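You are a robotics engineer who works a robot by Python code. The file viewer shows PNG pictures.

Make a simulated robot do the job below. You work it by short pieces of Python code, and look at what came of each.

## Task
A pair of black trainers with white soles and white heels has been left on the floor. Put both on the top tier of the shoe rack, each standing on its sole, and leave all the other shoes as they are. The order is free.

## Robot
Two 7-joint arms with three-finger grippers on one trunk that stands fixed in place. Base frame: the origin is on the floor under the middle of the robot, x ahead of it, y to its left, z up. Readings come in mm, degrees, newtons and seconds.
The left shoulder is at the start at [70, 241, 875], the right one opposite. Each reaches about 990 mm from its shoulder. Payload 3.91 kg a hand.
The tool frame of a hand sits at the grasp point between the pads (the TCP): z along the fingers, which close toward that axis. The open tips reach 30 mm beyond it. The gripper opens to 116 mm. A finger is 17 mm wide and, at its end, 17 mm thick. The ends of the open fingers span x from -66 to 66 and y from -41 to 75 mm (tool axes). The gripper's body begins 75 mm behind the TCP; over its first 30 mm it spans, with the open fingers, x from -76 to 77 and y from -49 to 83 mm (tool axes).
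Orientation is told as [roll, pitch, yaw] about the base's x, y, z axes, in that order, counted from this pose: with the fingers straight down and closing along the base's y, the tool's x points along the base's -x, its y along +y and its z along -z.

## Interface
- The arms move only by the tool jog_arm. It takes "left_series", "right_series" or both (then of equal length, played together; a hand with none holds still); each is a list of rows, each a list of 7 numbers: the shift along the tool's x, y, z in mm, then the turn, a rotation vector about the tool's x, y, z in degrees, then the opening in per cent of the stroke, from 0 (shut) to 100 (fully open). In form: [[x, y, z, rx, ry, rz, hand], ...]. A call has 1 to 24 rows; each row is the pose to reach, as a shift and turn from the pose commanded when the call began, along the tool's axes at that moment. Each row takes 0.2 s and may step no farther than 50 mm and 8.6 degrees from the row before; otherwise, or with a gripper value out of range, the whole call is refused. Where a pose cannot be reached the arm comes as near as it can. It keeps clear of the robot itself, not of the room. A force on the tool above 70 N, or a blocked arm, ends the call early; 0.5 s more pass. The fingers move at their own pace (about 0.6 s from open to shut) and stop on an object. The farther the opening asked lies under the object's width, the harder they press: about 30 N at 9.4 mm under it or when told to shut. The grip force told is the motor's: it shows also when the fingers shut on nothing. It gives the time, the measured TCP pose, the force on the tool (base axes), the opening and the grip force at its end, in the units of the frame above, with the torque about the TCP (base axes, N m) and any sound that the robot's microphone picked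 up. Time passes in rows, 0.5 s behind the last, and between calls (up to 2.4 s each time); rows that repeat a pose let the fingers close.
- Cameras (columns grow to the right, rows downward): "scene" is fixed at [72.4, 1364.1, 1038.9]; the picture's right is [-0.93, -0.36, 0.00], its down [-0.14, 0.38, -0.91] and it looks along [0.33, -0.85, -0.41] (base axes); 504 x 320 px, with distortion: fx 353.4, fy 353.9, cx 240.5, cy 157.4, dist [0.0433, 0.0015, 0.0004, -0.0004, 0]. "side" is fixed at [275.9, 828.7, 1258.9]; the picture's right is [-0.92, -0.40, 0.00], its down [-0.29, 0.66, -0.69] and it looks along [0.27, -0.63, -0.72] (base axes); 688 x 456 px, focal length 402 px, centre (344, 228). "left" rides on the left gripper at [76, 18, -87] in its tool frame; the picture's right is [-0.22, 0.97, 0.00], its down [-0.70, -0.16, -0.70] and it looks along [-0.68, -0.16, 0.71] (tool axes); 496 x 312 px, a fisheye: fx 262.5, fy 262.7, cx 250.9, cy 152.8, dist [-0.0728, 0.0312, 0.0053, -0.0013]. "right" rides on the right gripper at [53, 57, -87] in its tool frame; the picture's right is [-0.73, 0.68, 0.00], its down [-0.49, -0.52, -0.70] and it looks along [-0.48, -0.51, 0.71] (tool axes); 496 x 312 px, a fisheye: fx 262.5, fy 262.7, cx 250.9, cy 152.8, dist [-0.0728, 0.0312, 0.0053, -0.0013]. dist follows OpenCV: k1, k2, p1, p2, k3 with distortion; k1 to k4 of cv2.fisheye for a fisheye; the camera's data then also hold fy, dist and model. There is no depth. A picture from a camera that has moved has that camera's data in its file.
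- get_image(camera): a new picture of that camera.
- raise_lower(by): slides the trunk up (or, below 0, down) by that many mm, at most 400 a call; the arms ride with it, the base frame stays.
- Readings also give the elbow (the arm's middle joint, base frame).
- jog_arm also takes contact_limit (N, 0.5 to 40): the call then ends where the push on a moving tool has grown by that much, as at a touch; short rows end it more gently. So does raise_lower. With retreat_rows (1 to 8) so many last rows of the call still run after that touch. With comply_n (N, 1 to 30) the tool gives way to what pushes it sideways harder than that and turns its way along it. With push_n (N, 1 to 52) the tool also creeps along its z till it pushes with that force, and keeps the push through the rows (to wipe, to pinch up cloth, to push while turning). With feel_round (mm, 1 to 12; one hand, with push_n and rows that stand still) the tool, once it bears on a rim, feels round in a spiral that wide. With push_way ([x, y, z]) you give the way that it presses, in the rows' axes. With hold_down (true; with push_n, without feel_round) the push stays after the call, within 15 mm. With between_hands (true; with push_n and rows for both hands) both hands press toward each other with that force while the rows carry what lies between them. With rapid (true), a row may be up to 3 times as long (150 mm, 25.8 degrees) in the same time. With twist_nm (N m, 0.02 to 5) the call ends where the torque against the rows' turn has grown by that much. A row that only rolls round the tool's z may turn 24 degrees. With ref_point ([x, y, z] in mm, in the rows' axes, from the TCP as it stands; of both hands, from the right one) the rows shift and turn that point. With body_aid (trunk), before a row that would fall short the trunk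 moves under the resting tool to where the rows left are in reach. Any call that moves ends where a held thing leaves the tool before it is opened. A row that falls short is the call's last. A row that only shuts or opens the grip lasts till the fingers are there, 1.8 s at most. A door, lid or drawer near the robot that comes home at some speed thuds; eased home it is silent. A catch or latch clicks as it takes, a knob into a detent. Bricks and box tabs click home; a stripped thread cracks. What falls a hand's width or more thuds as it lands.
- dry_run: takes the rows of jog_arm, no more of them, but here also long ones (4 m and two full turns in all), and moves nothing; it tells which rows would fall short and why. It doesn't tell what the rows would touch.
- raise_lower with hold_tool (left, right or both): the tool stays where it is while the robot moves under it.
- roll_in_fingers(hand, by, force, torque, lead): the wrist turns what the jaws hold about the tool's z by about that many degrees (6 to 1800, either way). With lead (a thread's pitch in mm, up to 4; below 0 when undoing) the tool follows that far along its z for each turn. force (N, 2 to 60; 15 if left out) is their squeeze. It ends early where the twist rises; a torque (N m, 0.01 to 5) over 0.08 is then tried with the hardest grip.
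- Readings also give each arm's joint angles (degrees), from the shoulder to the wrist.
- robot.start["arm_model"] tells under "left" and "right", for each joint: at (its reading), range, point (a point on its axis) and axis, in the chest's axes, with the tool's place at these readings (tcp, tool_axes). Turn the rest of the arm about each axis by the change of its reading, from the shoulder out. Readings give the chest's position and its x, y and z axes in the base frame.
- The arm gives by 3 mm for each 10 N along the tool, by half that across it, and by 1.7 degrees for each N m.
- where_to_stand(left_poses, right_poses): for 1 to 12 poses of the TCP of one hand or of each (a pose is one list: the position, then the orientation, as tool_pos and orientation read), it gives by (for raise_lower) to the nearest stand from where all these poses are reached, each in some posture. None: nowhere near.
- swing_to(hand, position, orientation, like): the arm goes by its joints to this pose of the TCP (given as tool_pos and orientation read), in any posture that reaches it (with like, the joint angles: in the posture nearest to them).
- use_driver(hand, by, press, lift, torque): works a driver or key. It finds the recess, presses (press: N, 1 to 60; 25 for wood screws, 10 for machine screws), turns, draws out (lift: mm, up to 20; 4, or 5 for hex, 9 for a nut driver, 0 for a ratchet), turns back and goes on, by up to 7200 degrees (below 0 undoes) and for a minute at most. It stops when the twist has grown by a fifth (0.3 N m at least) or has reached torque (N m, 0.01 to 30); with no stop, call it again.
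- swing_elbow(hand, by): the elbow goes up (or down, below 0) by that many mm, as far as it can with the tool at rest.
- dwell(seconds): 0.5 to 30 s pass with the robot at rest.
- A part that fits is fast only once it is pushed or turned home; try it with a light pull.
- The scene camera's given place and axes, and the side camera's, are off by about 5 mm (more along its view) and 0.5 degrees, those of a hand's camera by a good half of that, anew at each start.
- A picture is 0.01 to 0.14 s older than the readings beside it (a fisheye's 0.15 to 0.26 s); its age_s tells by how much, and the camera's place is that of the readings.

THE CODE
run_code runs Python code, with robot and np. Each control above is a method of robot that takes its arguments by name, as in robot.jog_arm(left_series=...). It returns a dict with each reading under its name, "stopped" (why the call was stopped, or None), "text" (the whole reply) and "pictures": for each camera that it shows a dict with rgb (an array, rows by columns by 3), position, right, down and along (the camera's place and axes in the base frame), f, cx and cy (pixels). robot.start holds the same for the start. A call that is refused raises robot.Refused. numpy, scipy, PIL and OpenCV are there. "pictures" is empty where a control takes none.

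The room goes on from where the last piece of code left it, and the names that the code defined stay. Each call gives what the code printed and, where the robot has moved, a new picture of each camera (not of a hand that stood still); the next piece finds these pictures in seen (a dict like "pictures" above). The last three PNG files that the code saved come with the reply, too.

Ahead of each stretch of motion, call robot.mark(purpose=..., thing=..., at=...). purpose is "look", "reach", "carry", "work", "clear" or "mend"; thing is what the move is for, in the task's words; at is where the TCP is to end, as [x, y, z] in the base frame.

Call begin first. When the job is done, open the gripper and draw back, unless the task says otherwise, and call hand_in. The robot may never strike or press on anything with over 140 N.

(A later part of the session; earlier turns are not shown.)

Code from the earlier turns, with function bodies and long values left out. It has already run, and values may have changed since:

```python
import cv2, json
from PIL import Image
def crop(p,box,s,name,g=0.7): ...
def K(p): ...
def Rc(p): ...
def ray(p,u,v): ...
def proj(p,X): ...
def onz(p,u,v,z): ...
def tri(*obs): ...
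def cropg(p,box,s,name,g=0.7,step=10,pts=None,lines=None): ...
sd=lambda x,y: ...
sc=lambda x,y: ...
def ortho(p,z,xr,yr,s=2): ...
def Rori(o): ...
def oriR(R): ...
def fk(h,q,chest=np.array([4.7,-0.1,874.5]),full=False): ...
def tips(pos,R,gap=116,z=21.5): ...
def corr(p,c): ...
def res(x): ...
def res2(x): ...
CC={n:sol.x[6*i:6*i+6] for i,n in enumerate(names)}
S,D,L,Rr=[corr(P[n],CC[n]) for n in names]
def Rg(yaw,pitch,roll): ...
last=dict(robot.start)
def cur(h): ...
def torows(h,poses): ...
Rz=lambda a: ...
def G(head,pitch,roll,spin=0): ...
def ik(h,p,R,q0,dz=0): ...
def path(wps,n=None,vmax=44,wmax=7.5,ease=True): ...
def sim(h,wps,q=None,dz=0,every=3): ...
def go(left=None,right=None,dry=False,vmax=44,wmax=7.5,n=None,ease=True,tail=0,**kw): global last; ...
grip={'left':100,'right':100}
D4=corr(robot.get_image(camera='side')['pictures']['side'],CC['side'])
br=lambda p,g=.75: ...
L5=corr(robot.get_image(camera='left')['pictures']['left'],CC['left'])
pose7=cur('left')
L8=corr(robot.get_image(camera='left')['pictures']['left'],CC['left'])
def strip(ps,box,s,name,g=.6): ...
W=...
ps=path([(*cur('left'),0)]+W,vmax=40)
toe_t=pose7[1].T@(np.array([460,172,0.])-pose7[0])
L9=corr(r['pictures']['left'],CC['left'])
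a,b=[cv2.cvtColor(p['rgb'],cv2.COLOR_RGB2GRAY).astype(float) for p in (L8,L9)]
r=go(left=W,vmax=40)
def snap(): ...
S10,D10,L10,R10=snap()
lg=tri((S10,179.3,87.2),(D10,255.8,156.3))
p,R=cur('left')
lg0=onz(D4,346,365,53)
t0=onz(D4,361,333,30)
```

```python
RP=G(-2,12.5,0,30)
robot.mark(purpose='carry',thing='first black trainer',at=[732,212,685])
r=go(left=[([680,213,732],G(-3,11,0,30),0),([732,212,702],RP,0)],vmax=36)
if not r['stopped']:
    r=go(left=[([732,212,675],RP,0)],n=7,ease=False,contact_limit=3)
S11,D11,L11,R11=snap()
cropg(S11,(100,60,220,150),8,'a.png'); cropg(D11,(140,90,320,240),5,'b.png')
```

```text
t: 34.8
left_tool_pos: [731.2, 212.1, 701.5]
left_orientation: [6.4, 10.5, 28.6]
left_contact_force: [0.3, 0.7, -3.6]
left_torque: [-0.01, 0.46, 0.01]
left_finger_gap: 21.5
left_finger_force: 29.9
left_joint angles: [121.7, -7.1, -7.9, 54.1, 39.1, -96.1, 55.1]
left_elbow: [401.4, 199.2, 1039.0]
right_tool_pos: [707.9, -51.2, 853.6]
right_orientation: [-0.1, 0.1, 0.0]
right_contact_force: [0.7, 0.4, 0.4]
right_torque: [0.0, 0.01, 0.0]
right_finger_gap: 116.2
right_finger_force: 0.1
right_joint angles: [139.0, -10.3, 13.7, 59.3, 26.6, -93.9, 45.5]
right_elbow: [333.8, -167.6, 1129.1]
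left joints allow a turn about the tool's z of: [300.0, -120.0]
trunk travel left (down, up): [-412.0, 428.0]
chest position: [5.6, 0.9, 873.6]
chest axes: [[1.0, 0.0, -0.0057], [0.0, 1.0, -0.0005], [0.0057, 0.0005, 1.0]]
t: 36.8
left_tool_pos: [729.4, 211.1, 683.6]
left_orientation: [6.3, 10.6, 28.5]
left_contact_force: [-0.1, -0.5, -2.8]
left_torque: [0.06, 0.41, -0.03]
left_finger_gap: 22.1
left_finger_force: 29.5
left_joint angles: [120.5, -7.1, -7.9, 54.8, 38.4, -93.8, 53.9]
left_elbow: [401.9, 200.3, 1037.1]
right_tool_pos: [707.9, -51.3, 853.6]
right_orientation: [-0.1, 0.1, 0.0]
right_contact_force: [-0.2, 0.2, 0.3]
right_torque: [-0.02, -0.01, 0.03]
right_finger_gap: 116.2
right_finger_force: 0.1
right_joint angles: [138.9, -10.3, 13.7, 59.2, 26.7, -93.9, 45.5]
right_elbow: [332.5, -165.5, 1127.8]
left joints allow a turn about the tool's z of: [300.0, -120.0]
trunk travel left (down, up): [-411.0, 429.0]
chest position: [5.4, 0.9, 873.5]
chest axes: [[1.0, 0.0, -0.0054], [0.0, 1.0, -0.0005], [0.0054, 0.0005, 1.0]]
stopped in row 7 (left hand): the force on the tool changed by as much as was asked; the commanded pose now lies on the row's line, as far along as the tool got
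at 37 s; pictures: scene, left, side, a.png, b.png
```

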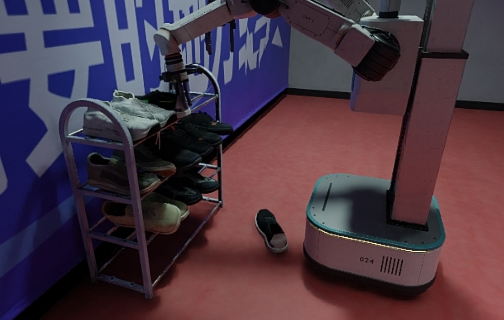

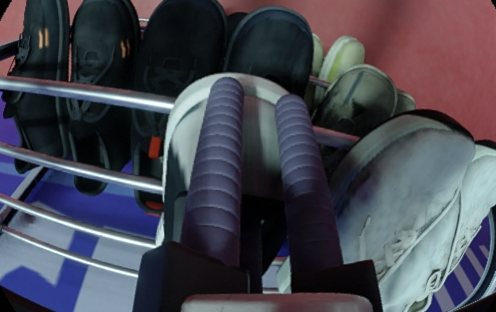

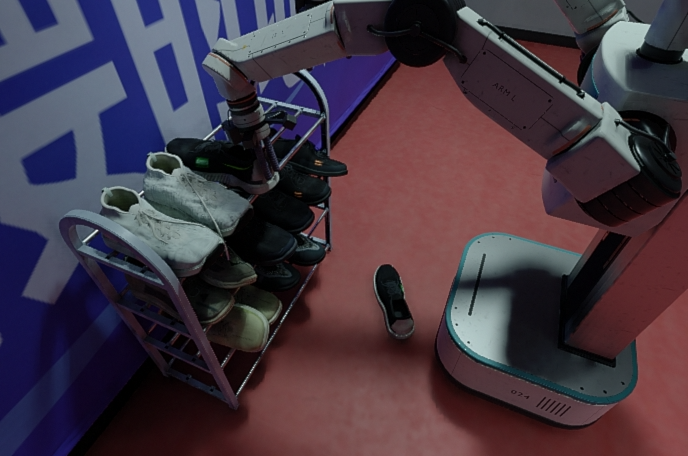

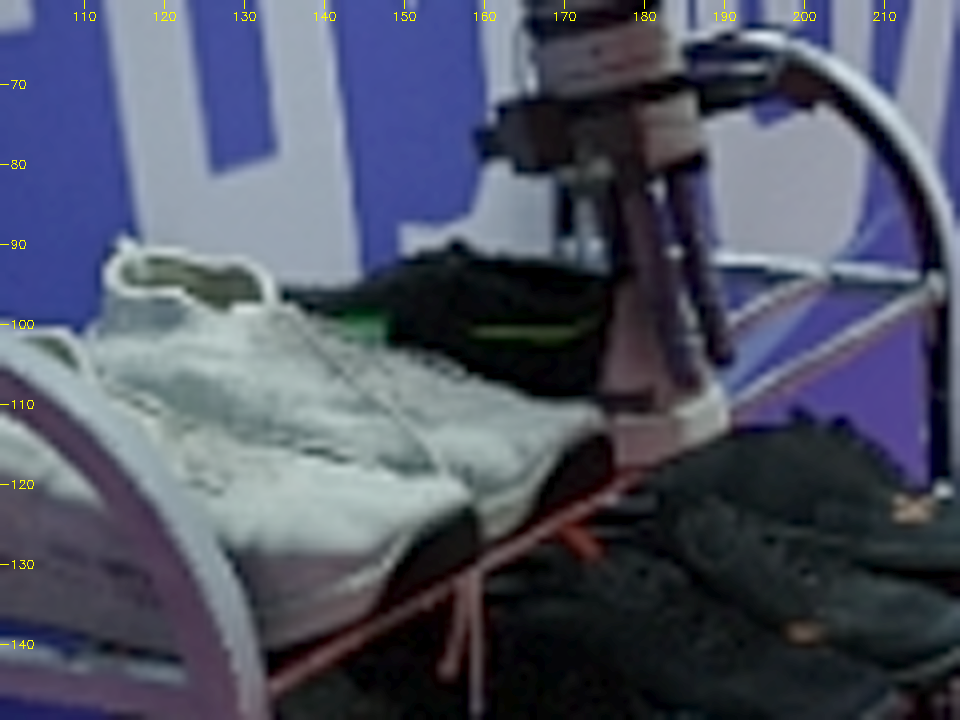

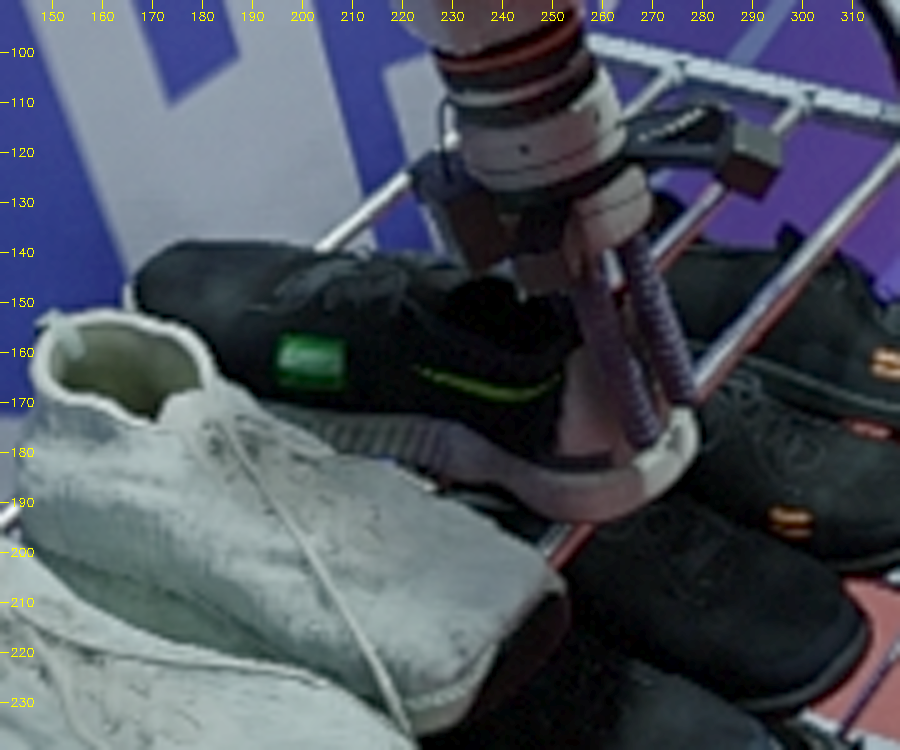

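```python
def release(h='left'):
    p,R=cur(h)
    u=np.array([np.sin(np.radians(15)),0,np.cos(np.radians(15))])
    ps=[(p,R,30),(p+3*u,R,42),(p+15*u,R,45),(p+40*u,R,45),(p+70*u,R,45),(p+70*u+[-3,0,28],R,45)]
    robot.mark(purpose='clear',thing=thing,at=ps[-1][0].round().tolist())
    r=robot.jog_arm(**{h+'_series':torows(h,ps)}); last.update(r); grip[h]=45; print(r['text'])
thing='first black trainer'; release()
S12,D12,L12,R12=snap()
cropg(D12,(140,90,320,240),5,'a.png')
Image.fromarray(ortho(br(L12),650,(650,1100),(-50,450),1.8)).save('b.png')
RB=G(-57,17,0,30); gB=np.array([363,103,0.])-13*np.array([np.cos(np.radians(-57)),np.sin(np.radians(-57)),0])+[0,0,63]; preB=gB-88*RB[:,2]; print(gB,preB)
WL=[([640,200,780],G(-8,12,0,30),50),([500,170,620],G(-22,13,0,30),50),([405,110,300],G(-48,16,0,30),50),(preB,RB,50)]
WR=[([620,-240,870],cur('right')[1],100)]
go(left=WL,right=WR,dry=True)
q,_=sim('left',[(*cur('left'),0)]+WL+[(gB,RB,50)])
```

```text
t: 39.5
left_tool_pos: [746.5, 209.0, 776.4]
left_orientation: [6.5, 10.9, 28.5]
left_contact_force: [1.0, -0.4, 0.4]
left_torque: [0.01, 0.01, -0.03]
left_finger_gap: 52.1
left_finger_force: 0.1
left_joint angles: [121.6, -4.9, -5.0, 42.2, 43.2, -112.3, 64.9]
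left_elbow: [403.7, 212.9, 1041.0]
right_tool_pos: [707.7, -51.3, 853.8]
right_orientation: [-0.1, 0.1, 0.0]
right_contact_force: [0.5, 0.3, 0.7]
right_torque: [-0.01, -0.01, 0.02]
right_finger_gap: 116.2
right_finger_force: 0.0
right_joint angles: [138.9, -10.3, 13.7, 59.2, 26.7, -93.9, 45.5]
right_elbow: [332.5, -165.5, 1127.8]
left joints allow a turn about the tool's z of: [290.0, -110.0]
trunk travel left (down, up): [-411.0, 429.0]
chest position: [5.2, 0.9, 873.6]
chest axes: [[1.0, 0.0, -0.0051], [0.0, 1.0, -0.0005], [0.0051, 0.0005, 1.0]]
[355.91969254 113.90271738  63.        ] [369.93255234  92.32480554 147.15481852]
21 rows every row is in reach
[703. 206. 779.] [ 131.   -7.   -5.   60.   39. -101.   56.] 0.1 elb [ 371.  199. 1091.] wr [751. 202. 999.]
[582. 191. 750.] [148. -11.  -2.  94.  32. -79.  38.] 0.0 elb [ 291.  170. 1167.] wr [629. 181. 969.]
[511. 174. 642.] [146. -14.   2. 109.  26. -57.  26.] 0.0 elb [ 299.  148. 1154.] wr [558. 157. 861.]
[462. 151. 523.] [134. -19.   6. 113.  20. -38.  17.] 0.0 elb [ 344.  118. 1096.] wr [509. 123. 741.]
[429. 126. 398.] [116. -23.   6. 107.   5. -25.  19.] 0.0 elb [389.  92. 998.] wr [473.  88. 616.]
[398. 106. 273.] [ 96. -23.   6.  95. -29. -21.  43.] 0.1 elb [412.  93. 878.] wr [439.  58. 489.]
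[370.  92. 146.] [ 73. -23.   1.  74. -43. -26.  51.] 0.0 elb [389.  97. 747.] wr [406.  37. 361.]
[356. 114.  63.] [ 58. -18.  -1.  56. -43. -30.  47.] 0.0 elb [354. 129. 661.] wr [392.  59. 278.]
at 40 s; pictures: scene, left, side, a.png, b.png
```

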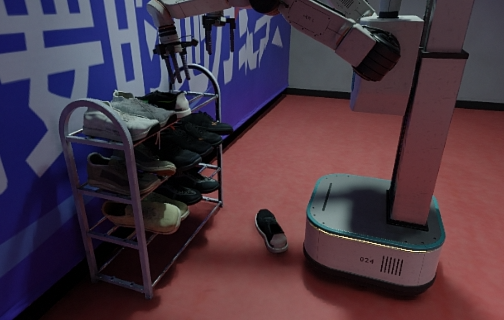

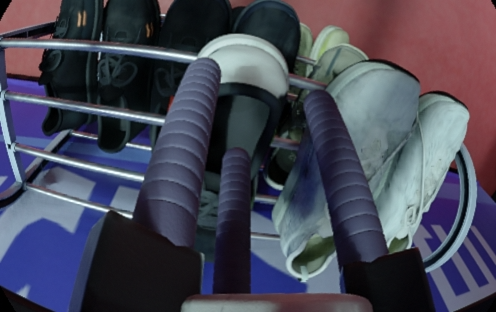

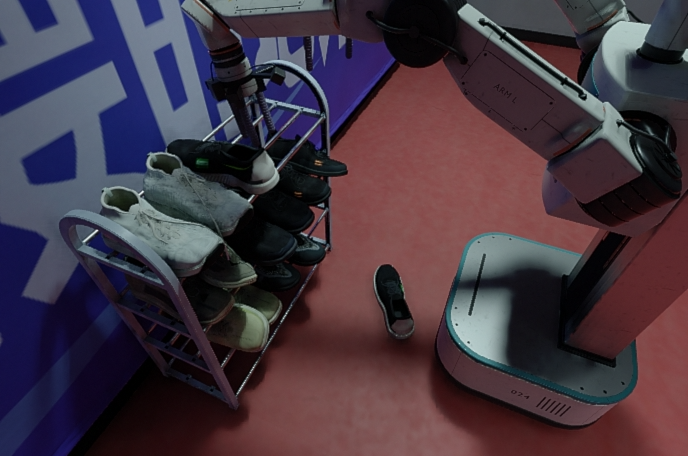

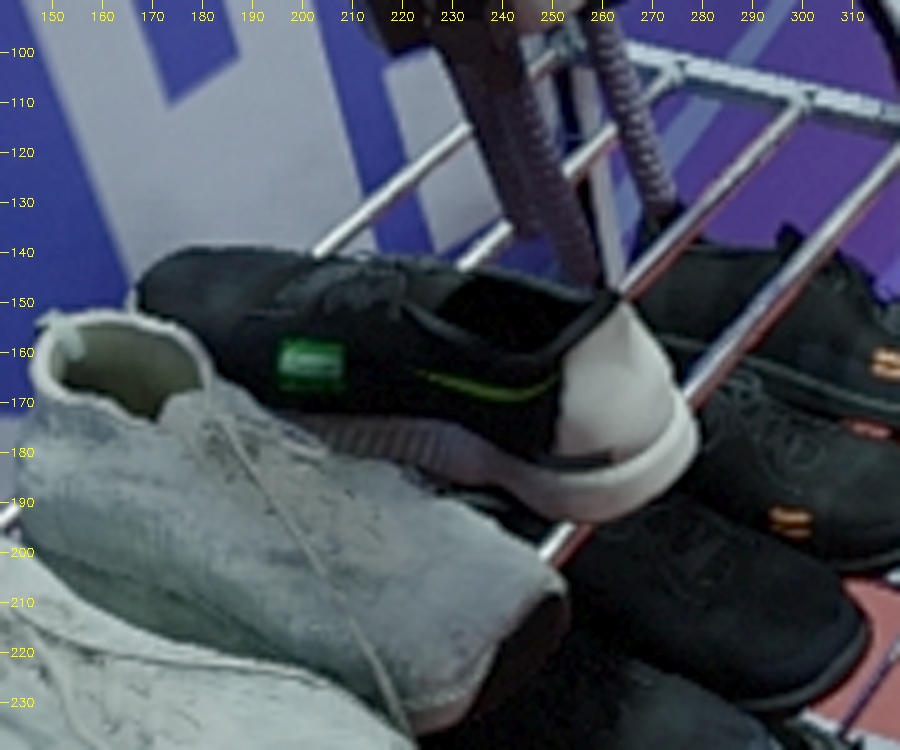

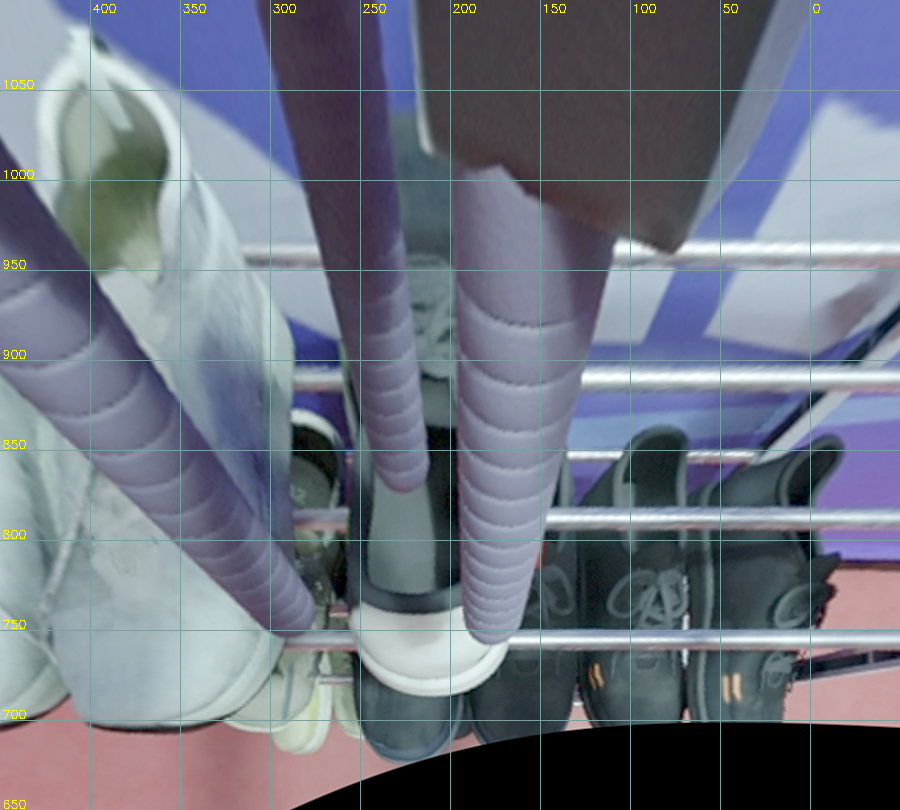

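```python
thing='second black trainer'
robot.mark(purpose='reach',thing=thing,at=gB.round().tolist())
r=go(left=WL,right=WR)
L13=corr(robot.get_image(camera='left')['pictures']['left'],CC['left'])
T=tips(gB,RB,58); T2=tips(gB,RB,58,-40)
cropg(L13,(130,0,400,200),4,'a.png',g=.5,pts=np.vstack([T,T2]),lines=[[T[i],T2[i]] for i in range(3)],step=20)
def local(p,o,head):
    q=dict(p); M=Rz(-head); q['position']=M@(p['position']-np.array([o[0],o[1],0]))
    for k in ('right','down','along'): q[k]=M@p[k]
    return q
Image.fromarray(np.vstack([np.hstack([ortho(br(p,.65),z,(-40,140),(-80,80),3) for z in (90,27)]) for p in (local(L5,(421.2,461.9),-84),local(L13,gB,-57))])).save('b.png')
```

```text
t: 45.0
left_tool_pos: [370.5, 93.4, 151.1]
left_orientation: [8.5, 14.4, -25.7]
left_contact_force: [0.2, -0.4, -0.7]
left_torque: [0.0, -0.01, -0.01]
left_finger_gap: 57.8
left_finger_force: 0.0
left_joint angles: [73.6, -13.0, 13.2, 75.8, -63.4, -34.7, 65.4]
left_elbow: [402.9, 151.0, 743.5]
right_tool_pos: [620.0, -239.5, 871.3]
right_orientation: [0.0, 0.1, 0.0]
right_contact_force: [-0.6, 0.3, 0.6]
right_torque: [0.0, 0.0, -0.02]
right_finger_gap: 116.2
right_finger_force: 0.0
right_joint angles: [157.5, 5.2, 5.3, 88.4, 16.4, -82.4, 29.2]
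right_elbow: [242.6, -274.7, 1204.6]
left joints allow a turn about the tool's z of: [240.0, -20.0]
right joints allow a turn about the tool's z of: [110.0, -290.0]
trunk travel left (down, up): [-411.0, 429.0]
chest position: [4.0, -1.0, 875.1]
chest axes: [[1.0, 0.0, -0.0039], [0.0, 1.0, 0.0007], [0.0039, -0.0007, 1.0]]
at 45 s; pictures: scene, right, left, side, a.png, b.png
```

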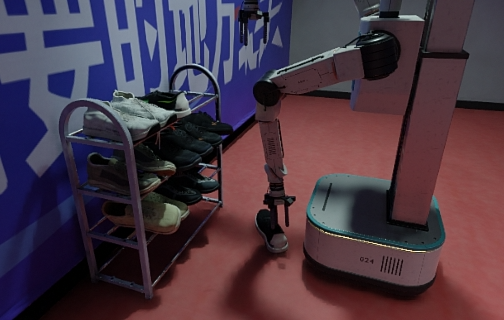

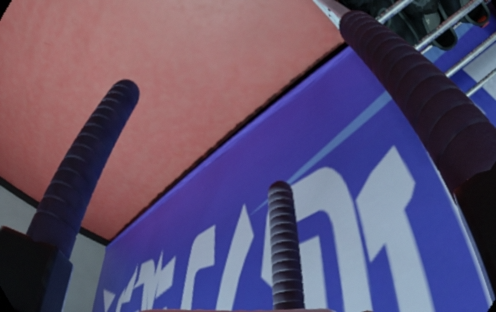

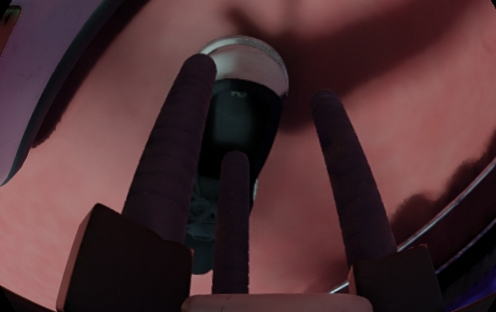

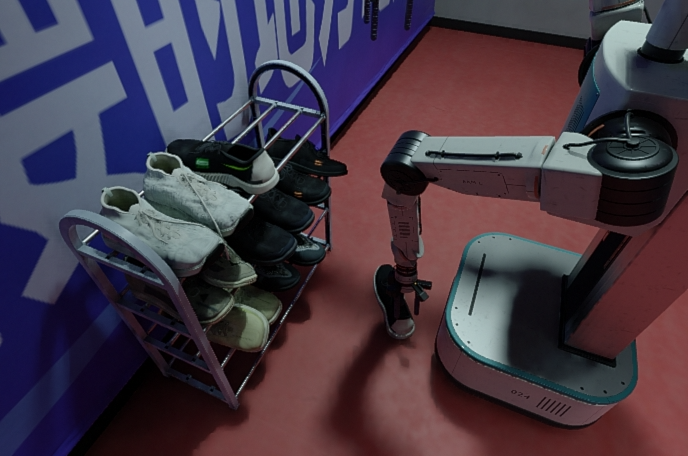

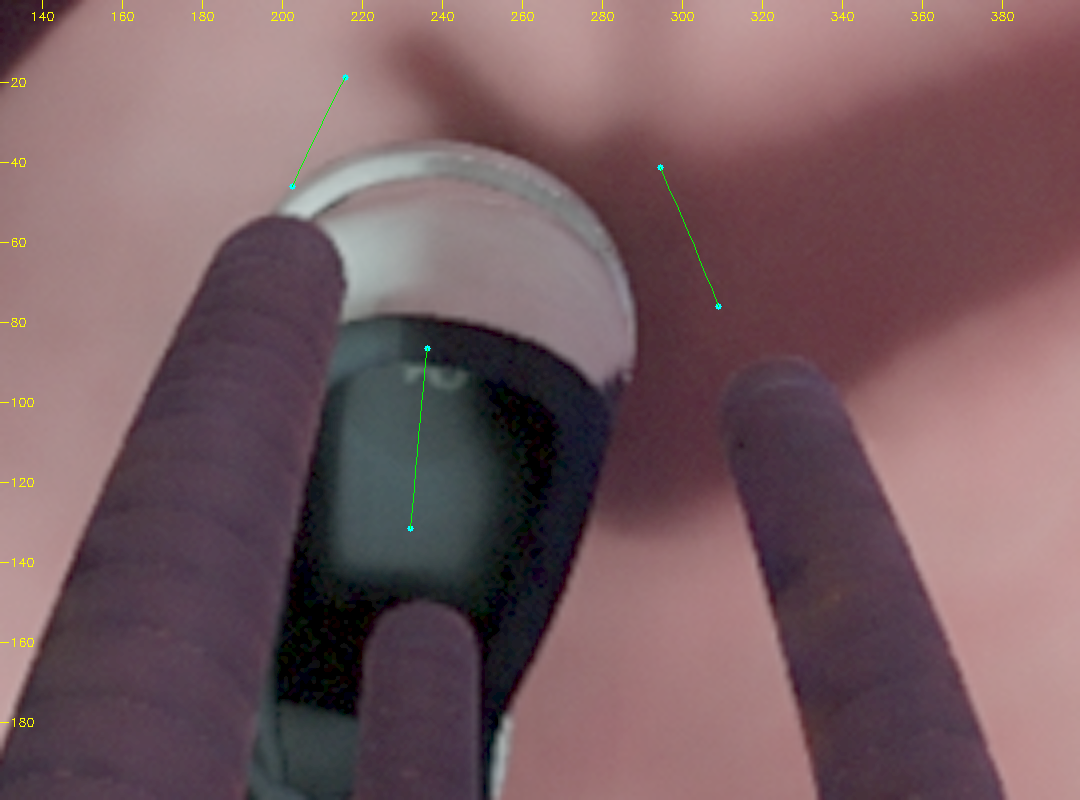

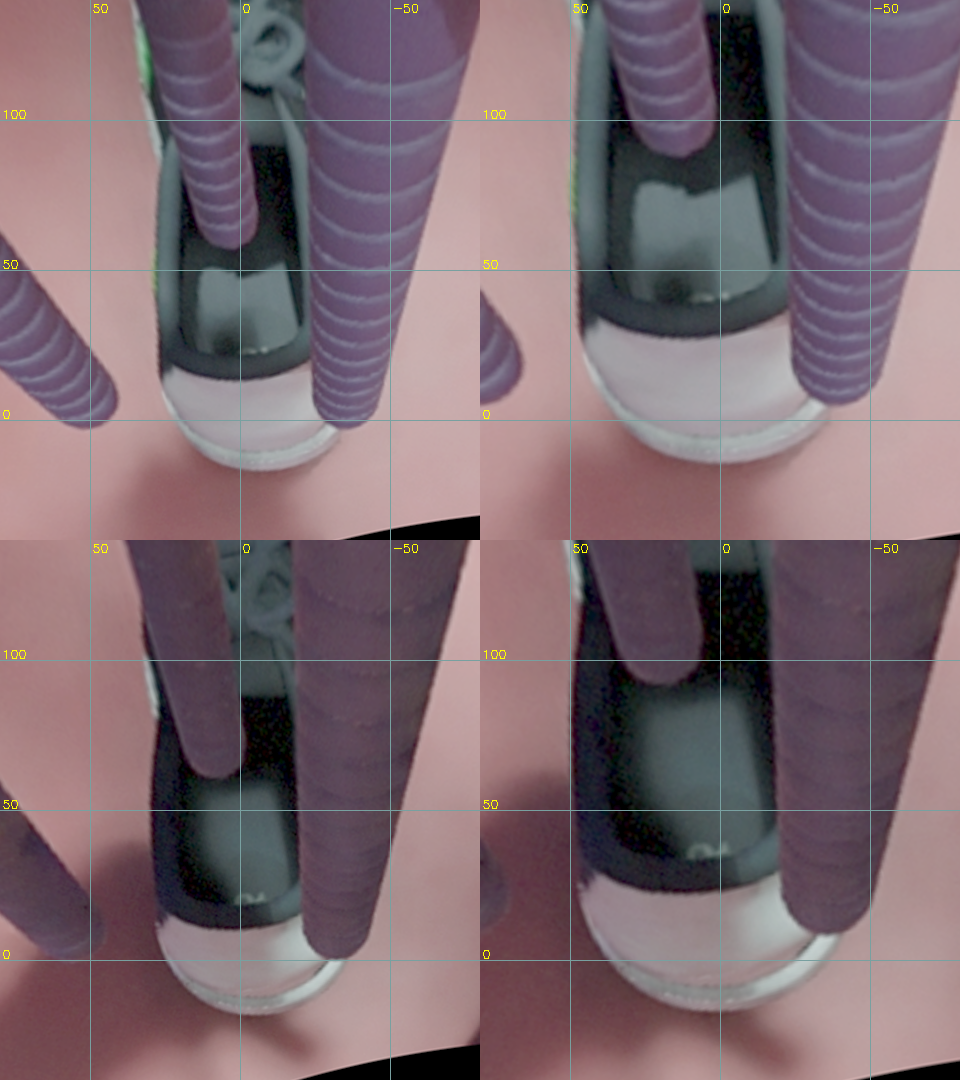

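```python
gB2=gB+Rz(-57)@np.array([-3,2,0.])+[0,0,-1]
robot.mark(purpose='reach',thing=thing,at=gB2.round().tolist())
r=go(left=[(gB2-5*RB[:,2],RB,50)],n=5,ease=False,contact_limit=5)
p,R=cur('left'); dzz=float(np.clip((p[2]-63)/.956,0,5)); print(dzz)
if p[2]<72:
    r=robot.jog_arm(left_series=[[0,0,0,0,0,0,27],[0,0,dzz,0,0,0,20],[0,0,dzz,0,0,0,0]]); last.update(r); grip['left']=0; print(r['text'])
```

```text
t: 49.3
left_tool_pos: [358.4, 115.1, 67.9]
left_orientation: [8.9, 14.9, -25.9]
left_contact_force: [0.5, 0.1, 0.0]
left_torque: [-0.01, -0.01, 0.04]
left_finger_gap: 57.8
left_finger_force: 0.0
left_joint angles: [58.8, -10.7, 11.8, 57.6, -60.7, -36.5, 56.6]
left_elbow: [362.0, 165.7, 661.2]
right_tool_pos: [620.0, -239.5, 871.3]
right_orientation: [0.0, 0.1, 0.0]
right_contact_force: [0.3, 0.2, 0.5]
right_torque: [-0.03, 0.0, 0.02]
right_finger_gap: 116.2
right_finger_force: 0.0
right_joint angles: [157.5, 5.2, 5.3, 88.4, 16.4, -82.5, 29.2]
right_elbow: [241.3, -271.0, 1205.4]
left joints allow a turn about the tool's z of: [230.0, -10.0]
trunk travel left (down, up): [-412.0, 428.0]
chest position: [3.9, -1.0, 875.0]
chest axes: [[1.0, 0.0, -0.0037], [0.0, 1.0, 0.0007], [0.0037, -0.0007, 1.0]]
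stopped in row 5 (left hand): the force on the tool changed by as much as was asked; the commanded pose now lies on the row's line, as far along as the tool got
5.0
t: 52.0
left_tool_pos: [356.9, 116.0, 63.4]
left_orientation: [8.4, 14.9, -26.4]
left_contact_force: [-0.9, 0.4, 10.2]
left_torque: [-0.18, 0.5, -0.2]
left_finger_gap: 21.5
left_finger_force: 29.7
left_joint angles: [57.9, -10.4, 11.9, 56.6, -60.8, -36.0, 55.4]
left_elbow: [361.2, 168.7, 654.3]
right_tool_pos: [619.9, -239.4, 871.3]
right_orientation: [0.0, 0.1, 0.0]
right_contact_force: [-0.2, 0.2, -0.2]
right_torque: [-0.03, 0.01, 0.0]
right_finger_gap: 116.2
right_finger_force: 0.1
right_joint angles: [157.5, 5.2, 5.3, 88.4, 16.4, -82.5, 29.2]
right_elbow: [236.6, -269.4, 1201.1]
left joints allow a turn about the tool's z of: [230.0, -10.0]
trunk travel left (down, up): [-412.0, 428.0]
chest position: [3.7, -1.0, 875.1]
chest axes: [[1.0, 0.0001, -0.0036], [-0.0001, 1.0, 0.0007], [0.0036, -0.0007, 1.0]]
at 52 s; pictures: scene, left, side
```

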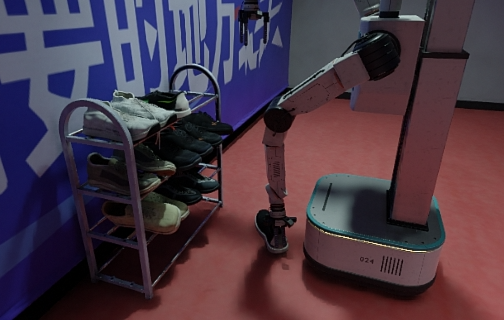

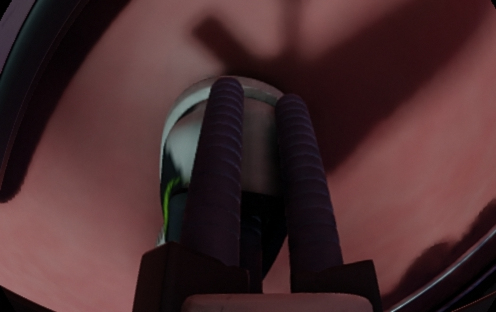

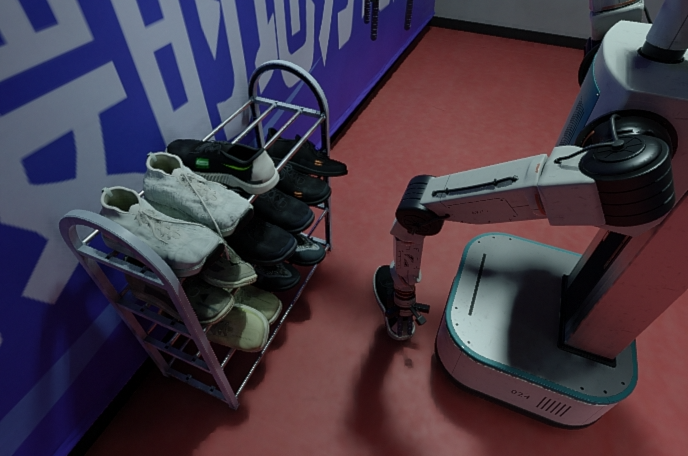

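```python
poseB=cur('left'); L14=corr(seen['left'],CC['left']); S14=corr(seen['scene'],CC['scene'])
robot.mark(purpose='carry',thing=thing,at=[731,85,685])
r=go(left=[(poseB[0]+[2,2,58],poseB[1],0)],vmax=16)
W=[([368,135,300],G(-57,14,0,30),0),([392,145,560],G(-54,12,0,30),0),([440,120,735],G(-32,10,0,30),0),([560,88,745],G(-5,9,0,30),0)]
go(left=W,dry=True,vmax=40)
toe_t=poseB[1].T@(np.array([505,-135,0.])-poseB[0])
for p,R,g in path([(*cur('left'),0)]+W,vmax=40): print(p.round(),(p+R@toe_t).round())
S15,D15,L15,R15=snap()
strip([L8,L14,L15],(130,50,370,312),2,'a.png'); strip([S,S14,S15],(240,180,305,265),7,'b.png')
```

```text
t: 53.7
left_tool_pos: [357.8, 119.7, 120.0]
left_orientation: [9.2, 15.5, -25.9]
left_contact_force: [0.0, 0.9, -2.2]
left_torque: [0.37, 0.25, -0.02]
left_finger_gap: 21.5
left_finger_force: 30.1
left_joint angles: [68.7, -12.3, 10.3, 71.5, -63.2, -33.5, 63.1]
left_elbow: [393.3, 157.3, 716.6]
right_tool_pos: [620.1, -239.6, 871.6]
right_orientation: [0.0, 0.1, 0.0]
right_contact_force: [-1.0, -1.2, 0.4]
right_torque: [0.0, 0.0, 0.0]
right_finger_gap: 116.2
right_finger_force: 0.1
right_joint angles: [157.5, 5.2, 5.3, 88.5, 16.3, -82.3, 29.1]
right_elbow: [236.6, -269.4, 1201.1]
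left joints allow a turn about the tool's z of: [240.0, -10.0]
trunk travel left (down, up): [-412.0, 428.0]
chest position: [3.4, -1.5, 875.8]
chest axes: [[1.0, 0.0, -0.004], [0.0, 1.0, 0.0008], [0.004, -0.0008, 1.0]]
22 rows every row is in reach
[358. 121. 133.] [ 508. -128.   66.]
[360. 124. 160.] [ 509. -126.   97.]
[362. 127. 199.] [ 512. -124.  141.]
[364. 131. 237.] [ 515. -121.  184.]
[366. 134. 276.] [ 518. -118.  227.]
[369. 136. 315.] [ 521. -116.  268.]
[372. 138. 354.] [ 525. -114.  309.]
[375. 140. 393.] [ 529. -112.  349.]
[378. 142. 431.] [ 534. -109.  390.]
[381. 143. 470.] [ 540. -106.  430.]
[385. 144. 509.] [ 547. -103.  470.]
[390. 145. 548.] [ 555. -101.  510.]
[396. 144. 586.] [566. -98. 549.]
[402. 141. 625.] [584. -92. 589.]
[409. 137. 663.] [606. -84. 629.]
[419. 131. 700.] [635. -72. 669.]
[434. 123. 731.] [673. -53. 703.]
[456. 114. 739.] [716. -30. 713.]
[488. 106. 742.] [764.  -4. 718.]
[523.  97. 744.] [811.  23. 721.]
[548.  91. 745.] [841.  43. 723.]
[560.  88. 745.] [855.  52. 723.]
at 54 s; pictures: scene, left, side, a.png, b.png
```

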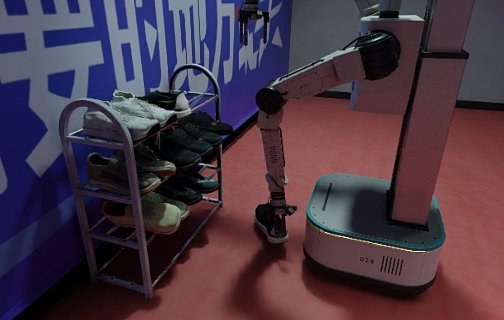

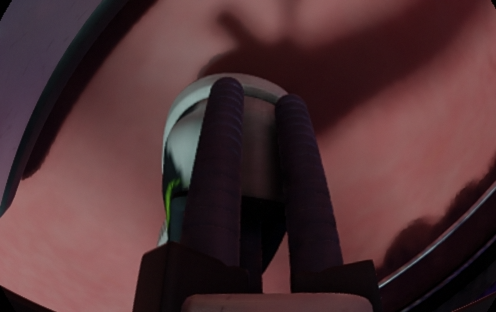

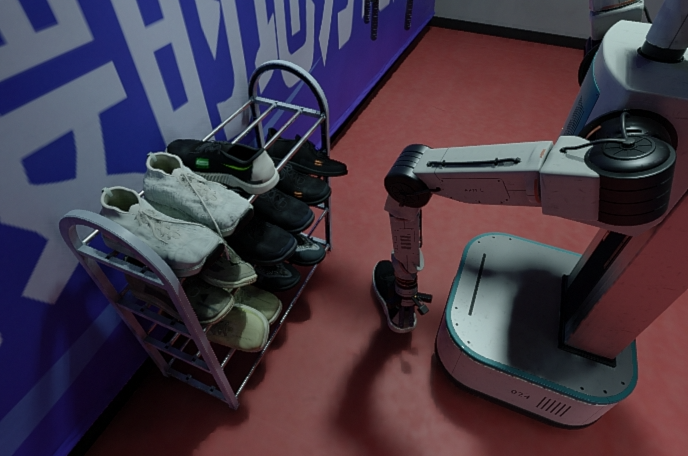

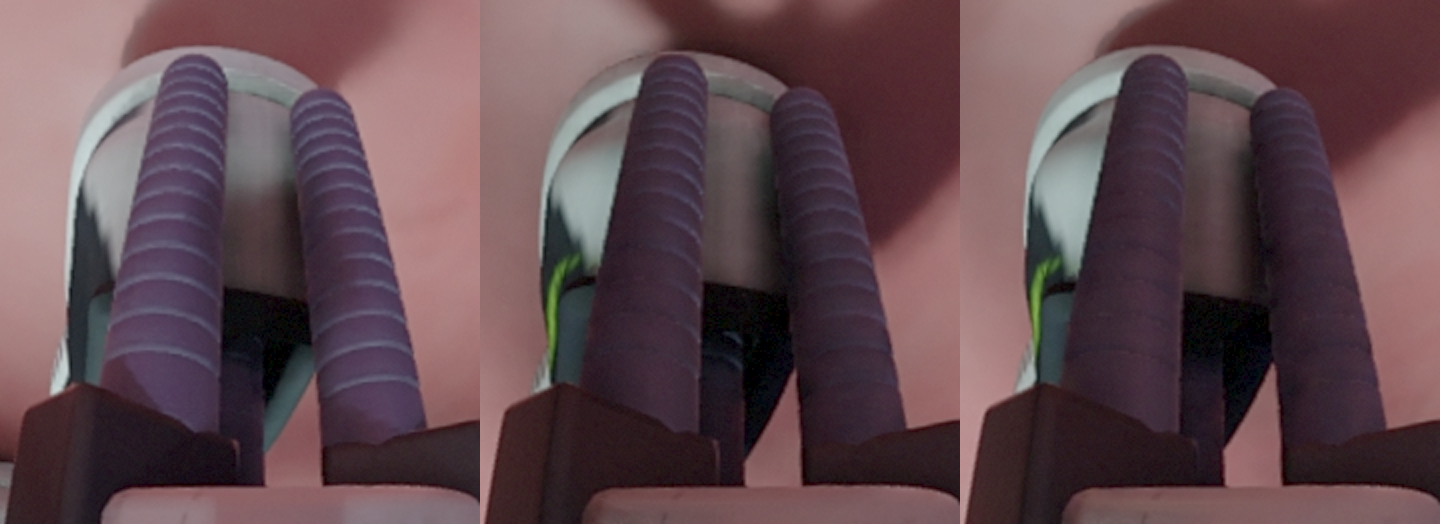

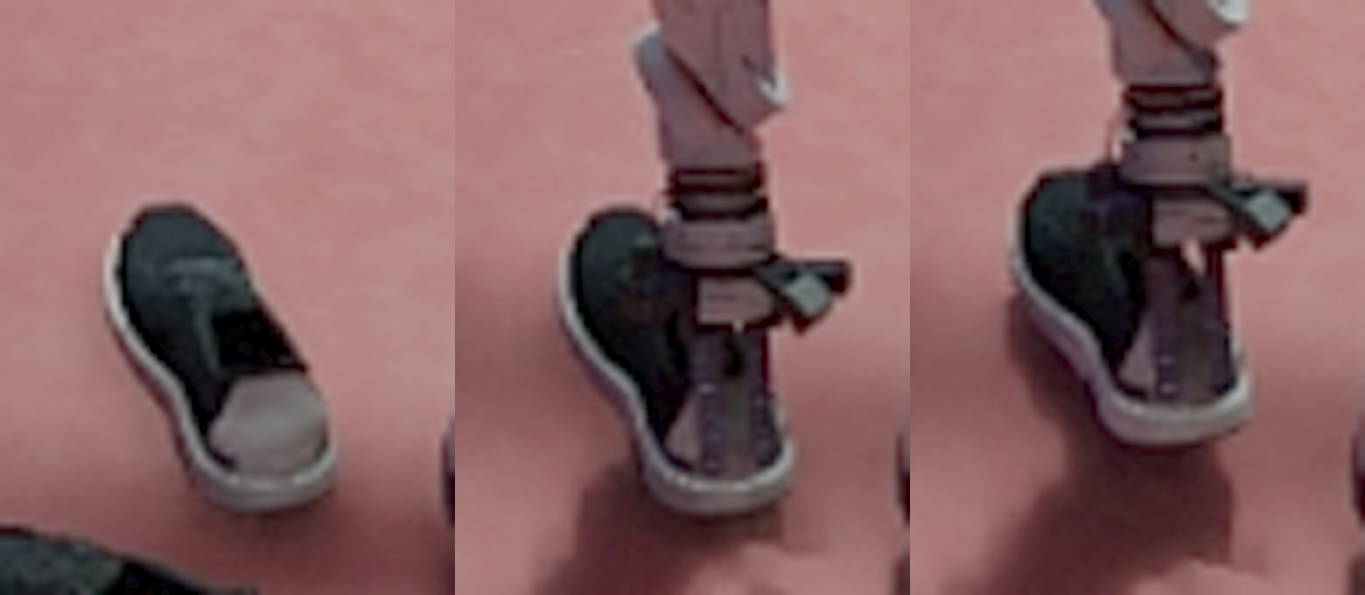

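```python
robot.mark(purpose='carry',thing=thing,at=[731,85,685])
r=go(left=W,vmax=40)
S16,D16,L16,R16=snap()
cropg(S16,(140,45,250,125),9,'a.png'); cropg(D16,(200,70,380,200),5,'b.png'); strip([L15,L16],(130,50,370,312),3,'c.png')
```

```text
t: 58.8
left_tool_pos: [557.1, 91.5, 746.2]
left_orientation: [3.4, 7.9, 25.3]
left_contact_force: [-1.1, -0.4, -3.9]
left_torque: [0.02, 0.44, -0.02]
left_finger_gap: 21.5
left_finger_force: 30.1
left_joint angles: [145.0, 9.8, 29.8, 98.4, -1.9, -75.4, 80.6]
left_elbow: [305.2, 284.1, 1159.3]
right_tool_pos: [620.1, -239.1, 871.3]
right_orientation: [0.0, 0.1, 0.0]
right_contact_force: [-0.2, -0.2, -0.7]
right_torque: [0.01, -0.01, -0.02]
right_finger_gap: 116.2
right_finger_force: 0.0
right_joint angles: [157.6, 5.2, 5.3, 88.5, 16.3, -82.4, 29.1]
right_elbow: [236.6, -269.4, 1201.1]
left joints allow a turn about the tool's z of: [330.0, -110.0]
trunk travel left (down, up): [-412.0, 428.0]
chest position: [4.2, 1.6, 876.1]
chest axes: [[1.0, 0.0, -0.0044], [0.0, 1.0, 0.0002], [0.0044, -0.0002, 1.0]]
at 59 s; pictures: scene, left, side, a.png, b.png, c.png
```

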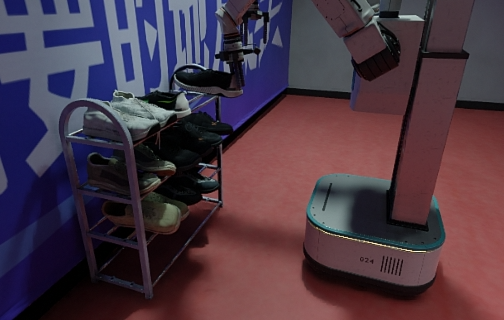

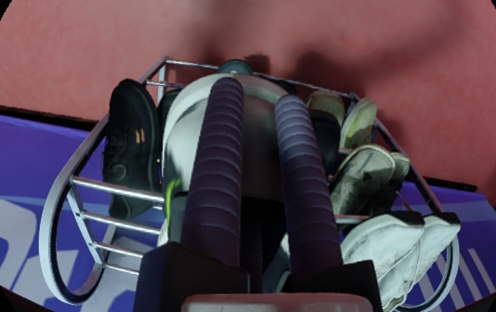

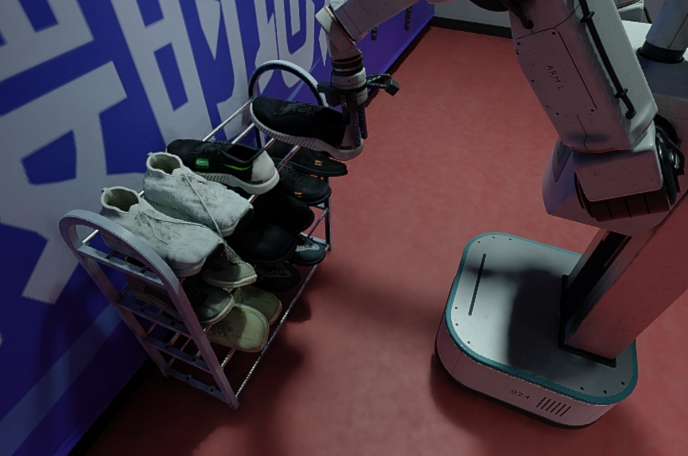

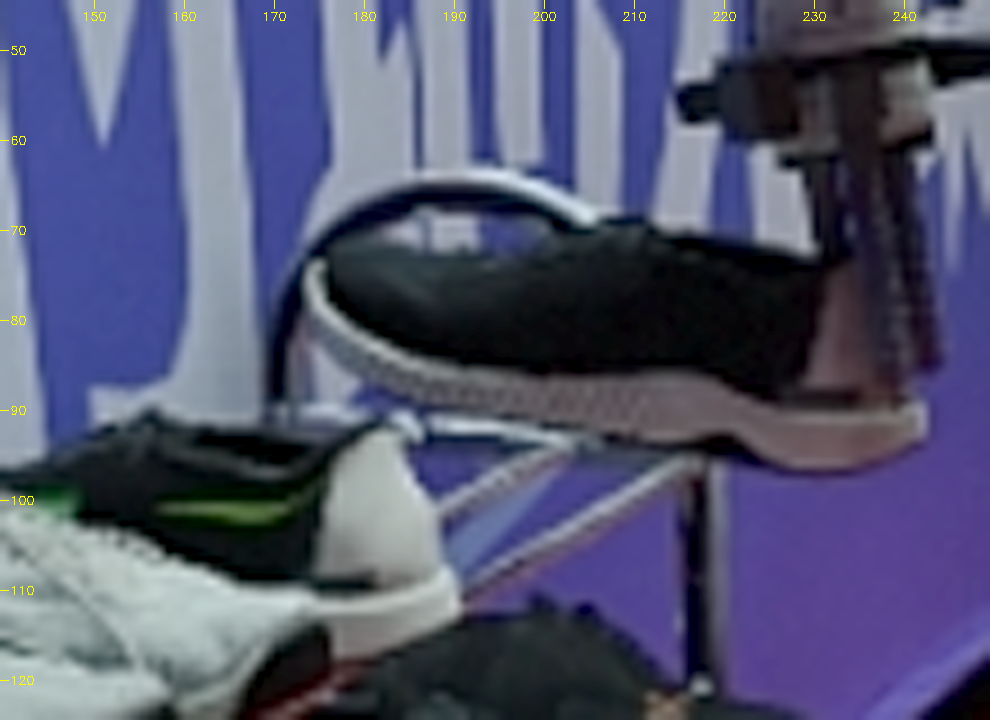

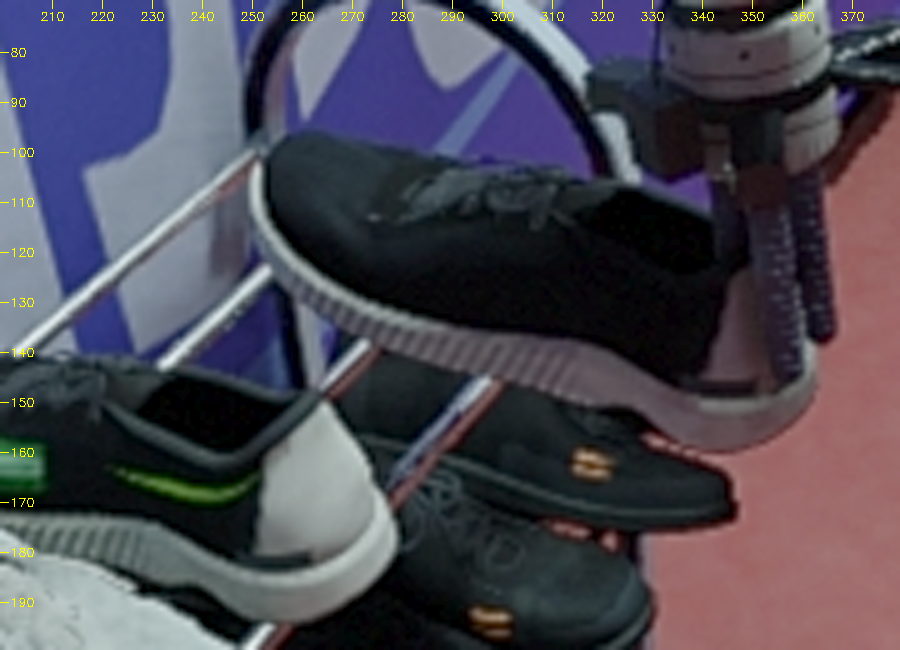

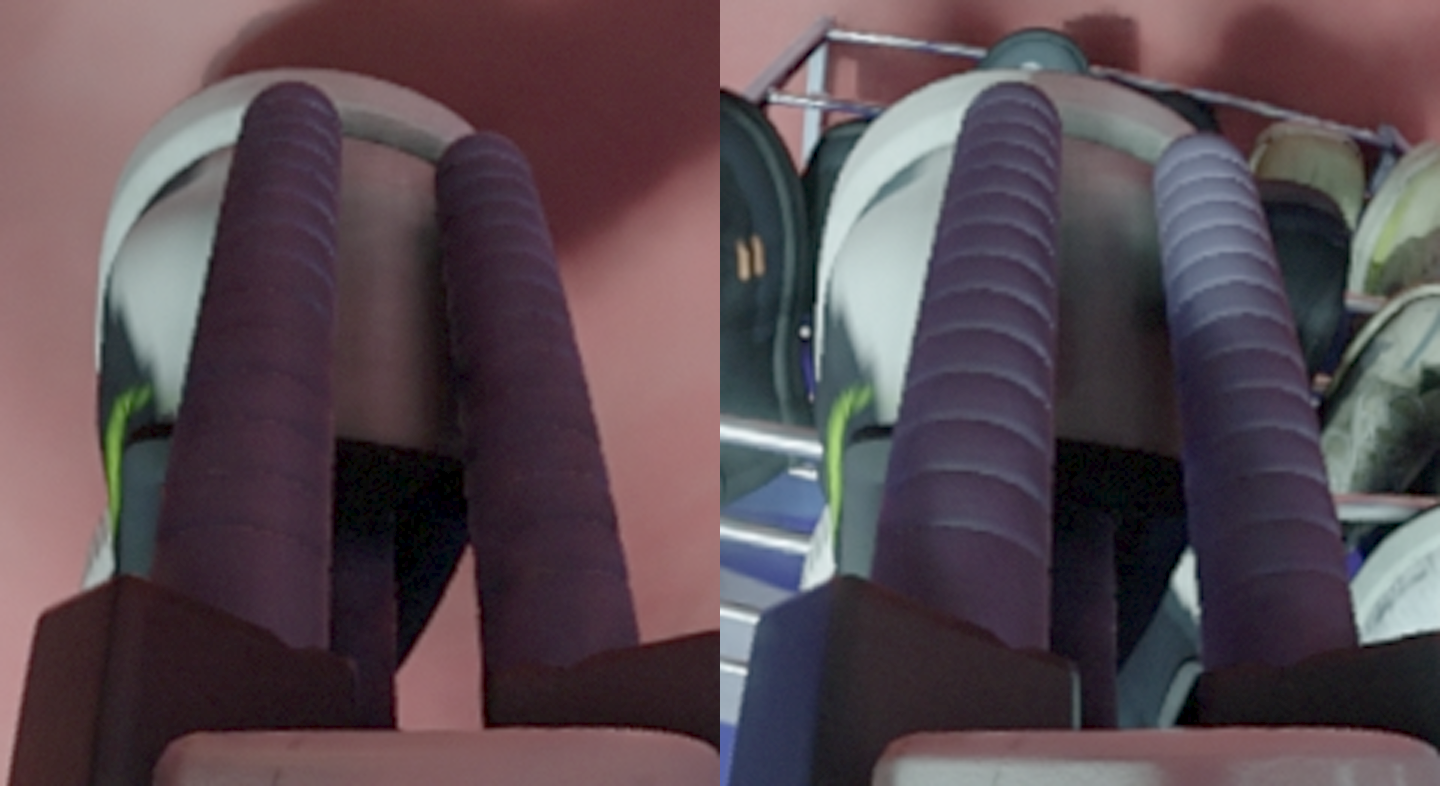

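```python
print('toe',tri((S16,174.7,74.5),(D16,251,104)),'heel bottom',tri((S16,230,96.7),(D16,344,159.5)))
Image.fromarray(np.hstack([ortho(br(D10),728,(520,880),(130,330),2.3),ortho(br(D16),728,(520,880),(-7,193),2.3),ortho(br(D16),655,(690,1050),(110,310),2.3)])).save('a.png')
RP=G(0,12.5,0,30)
go(left=[([680,84,732],G(-2,11,0,30),0),([731,83,702],RP,0),([731,83,683],RP,0),([748,83,778],RP,0)],dry=True)
```

```text
toe (array([836.6,  86.6, 746.9]), [0.6, 0.6]) heel bottom (array([571.7, 130. , 689. ]), [2.4, 2.4])
9 rows every row is in reach
at 59 s; pictures: scene, side, a.png
```

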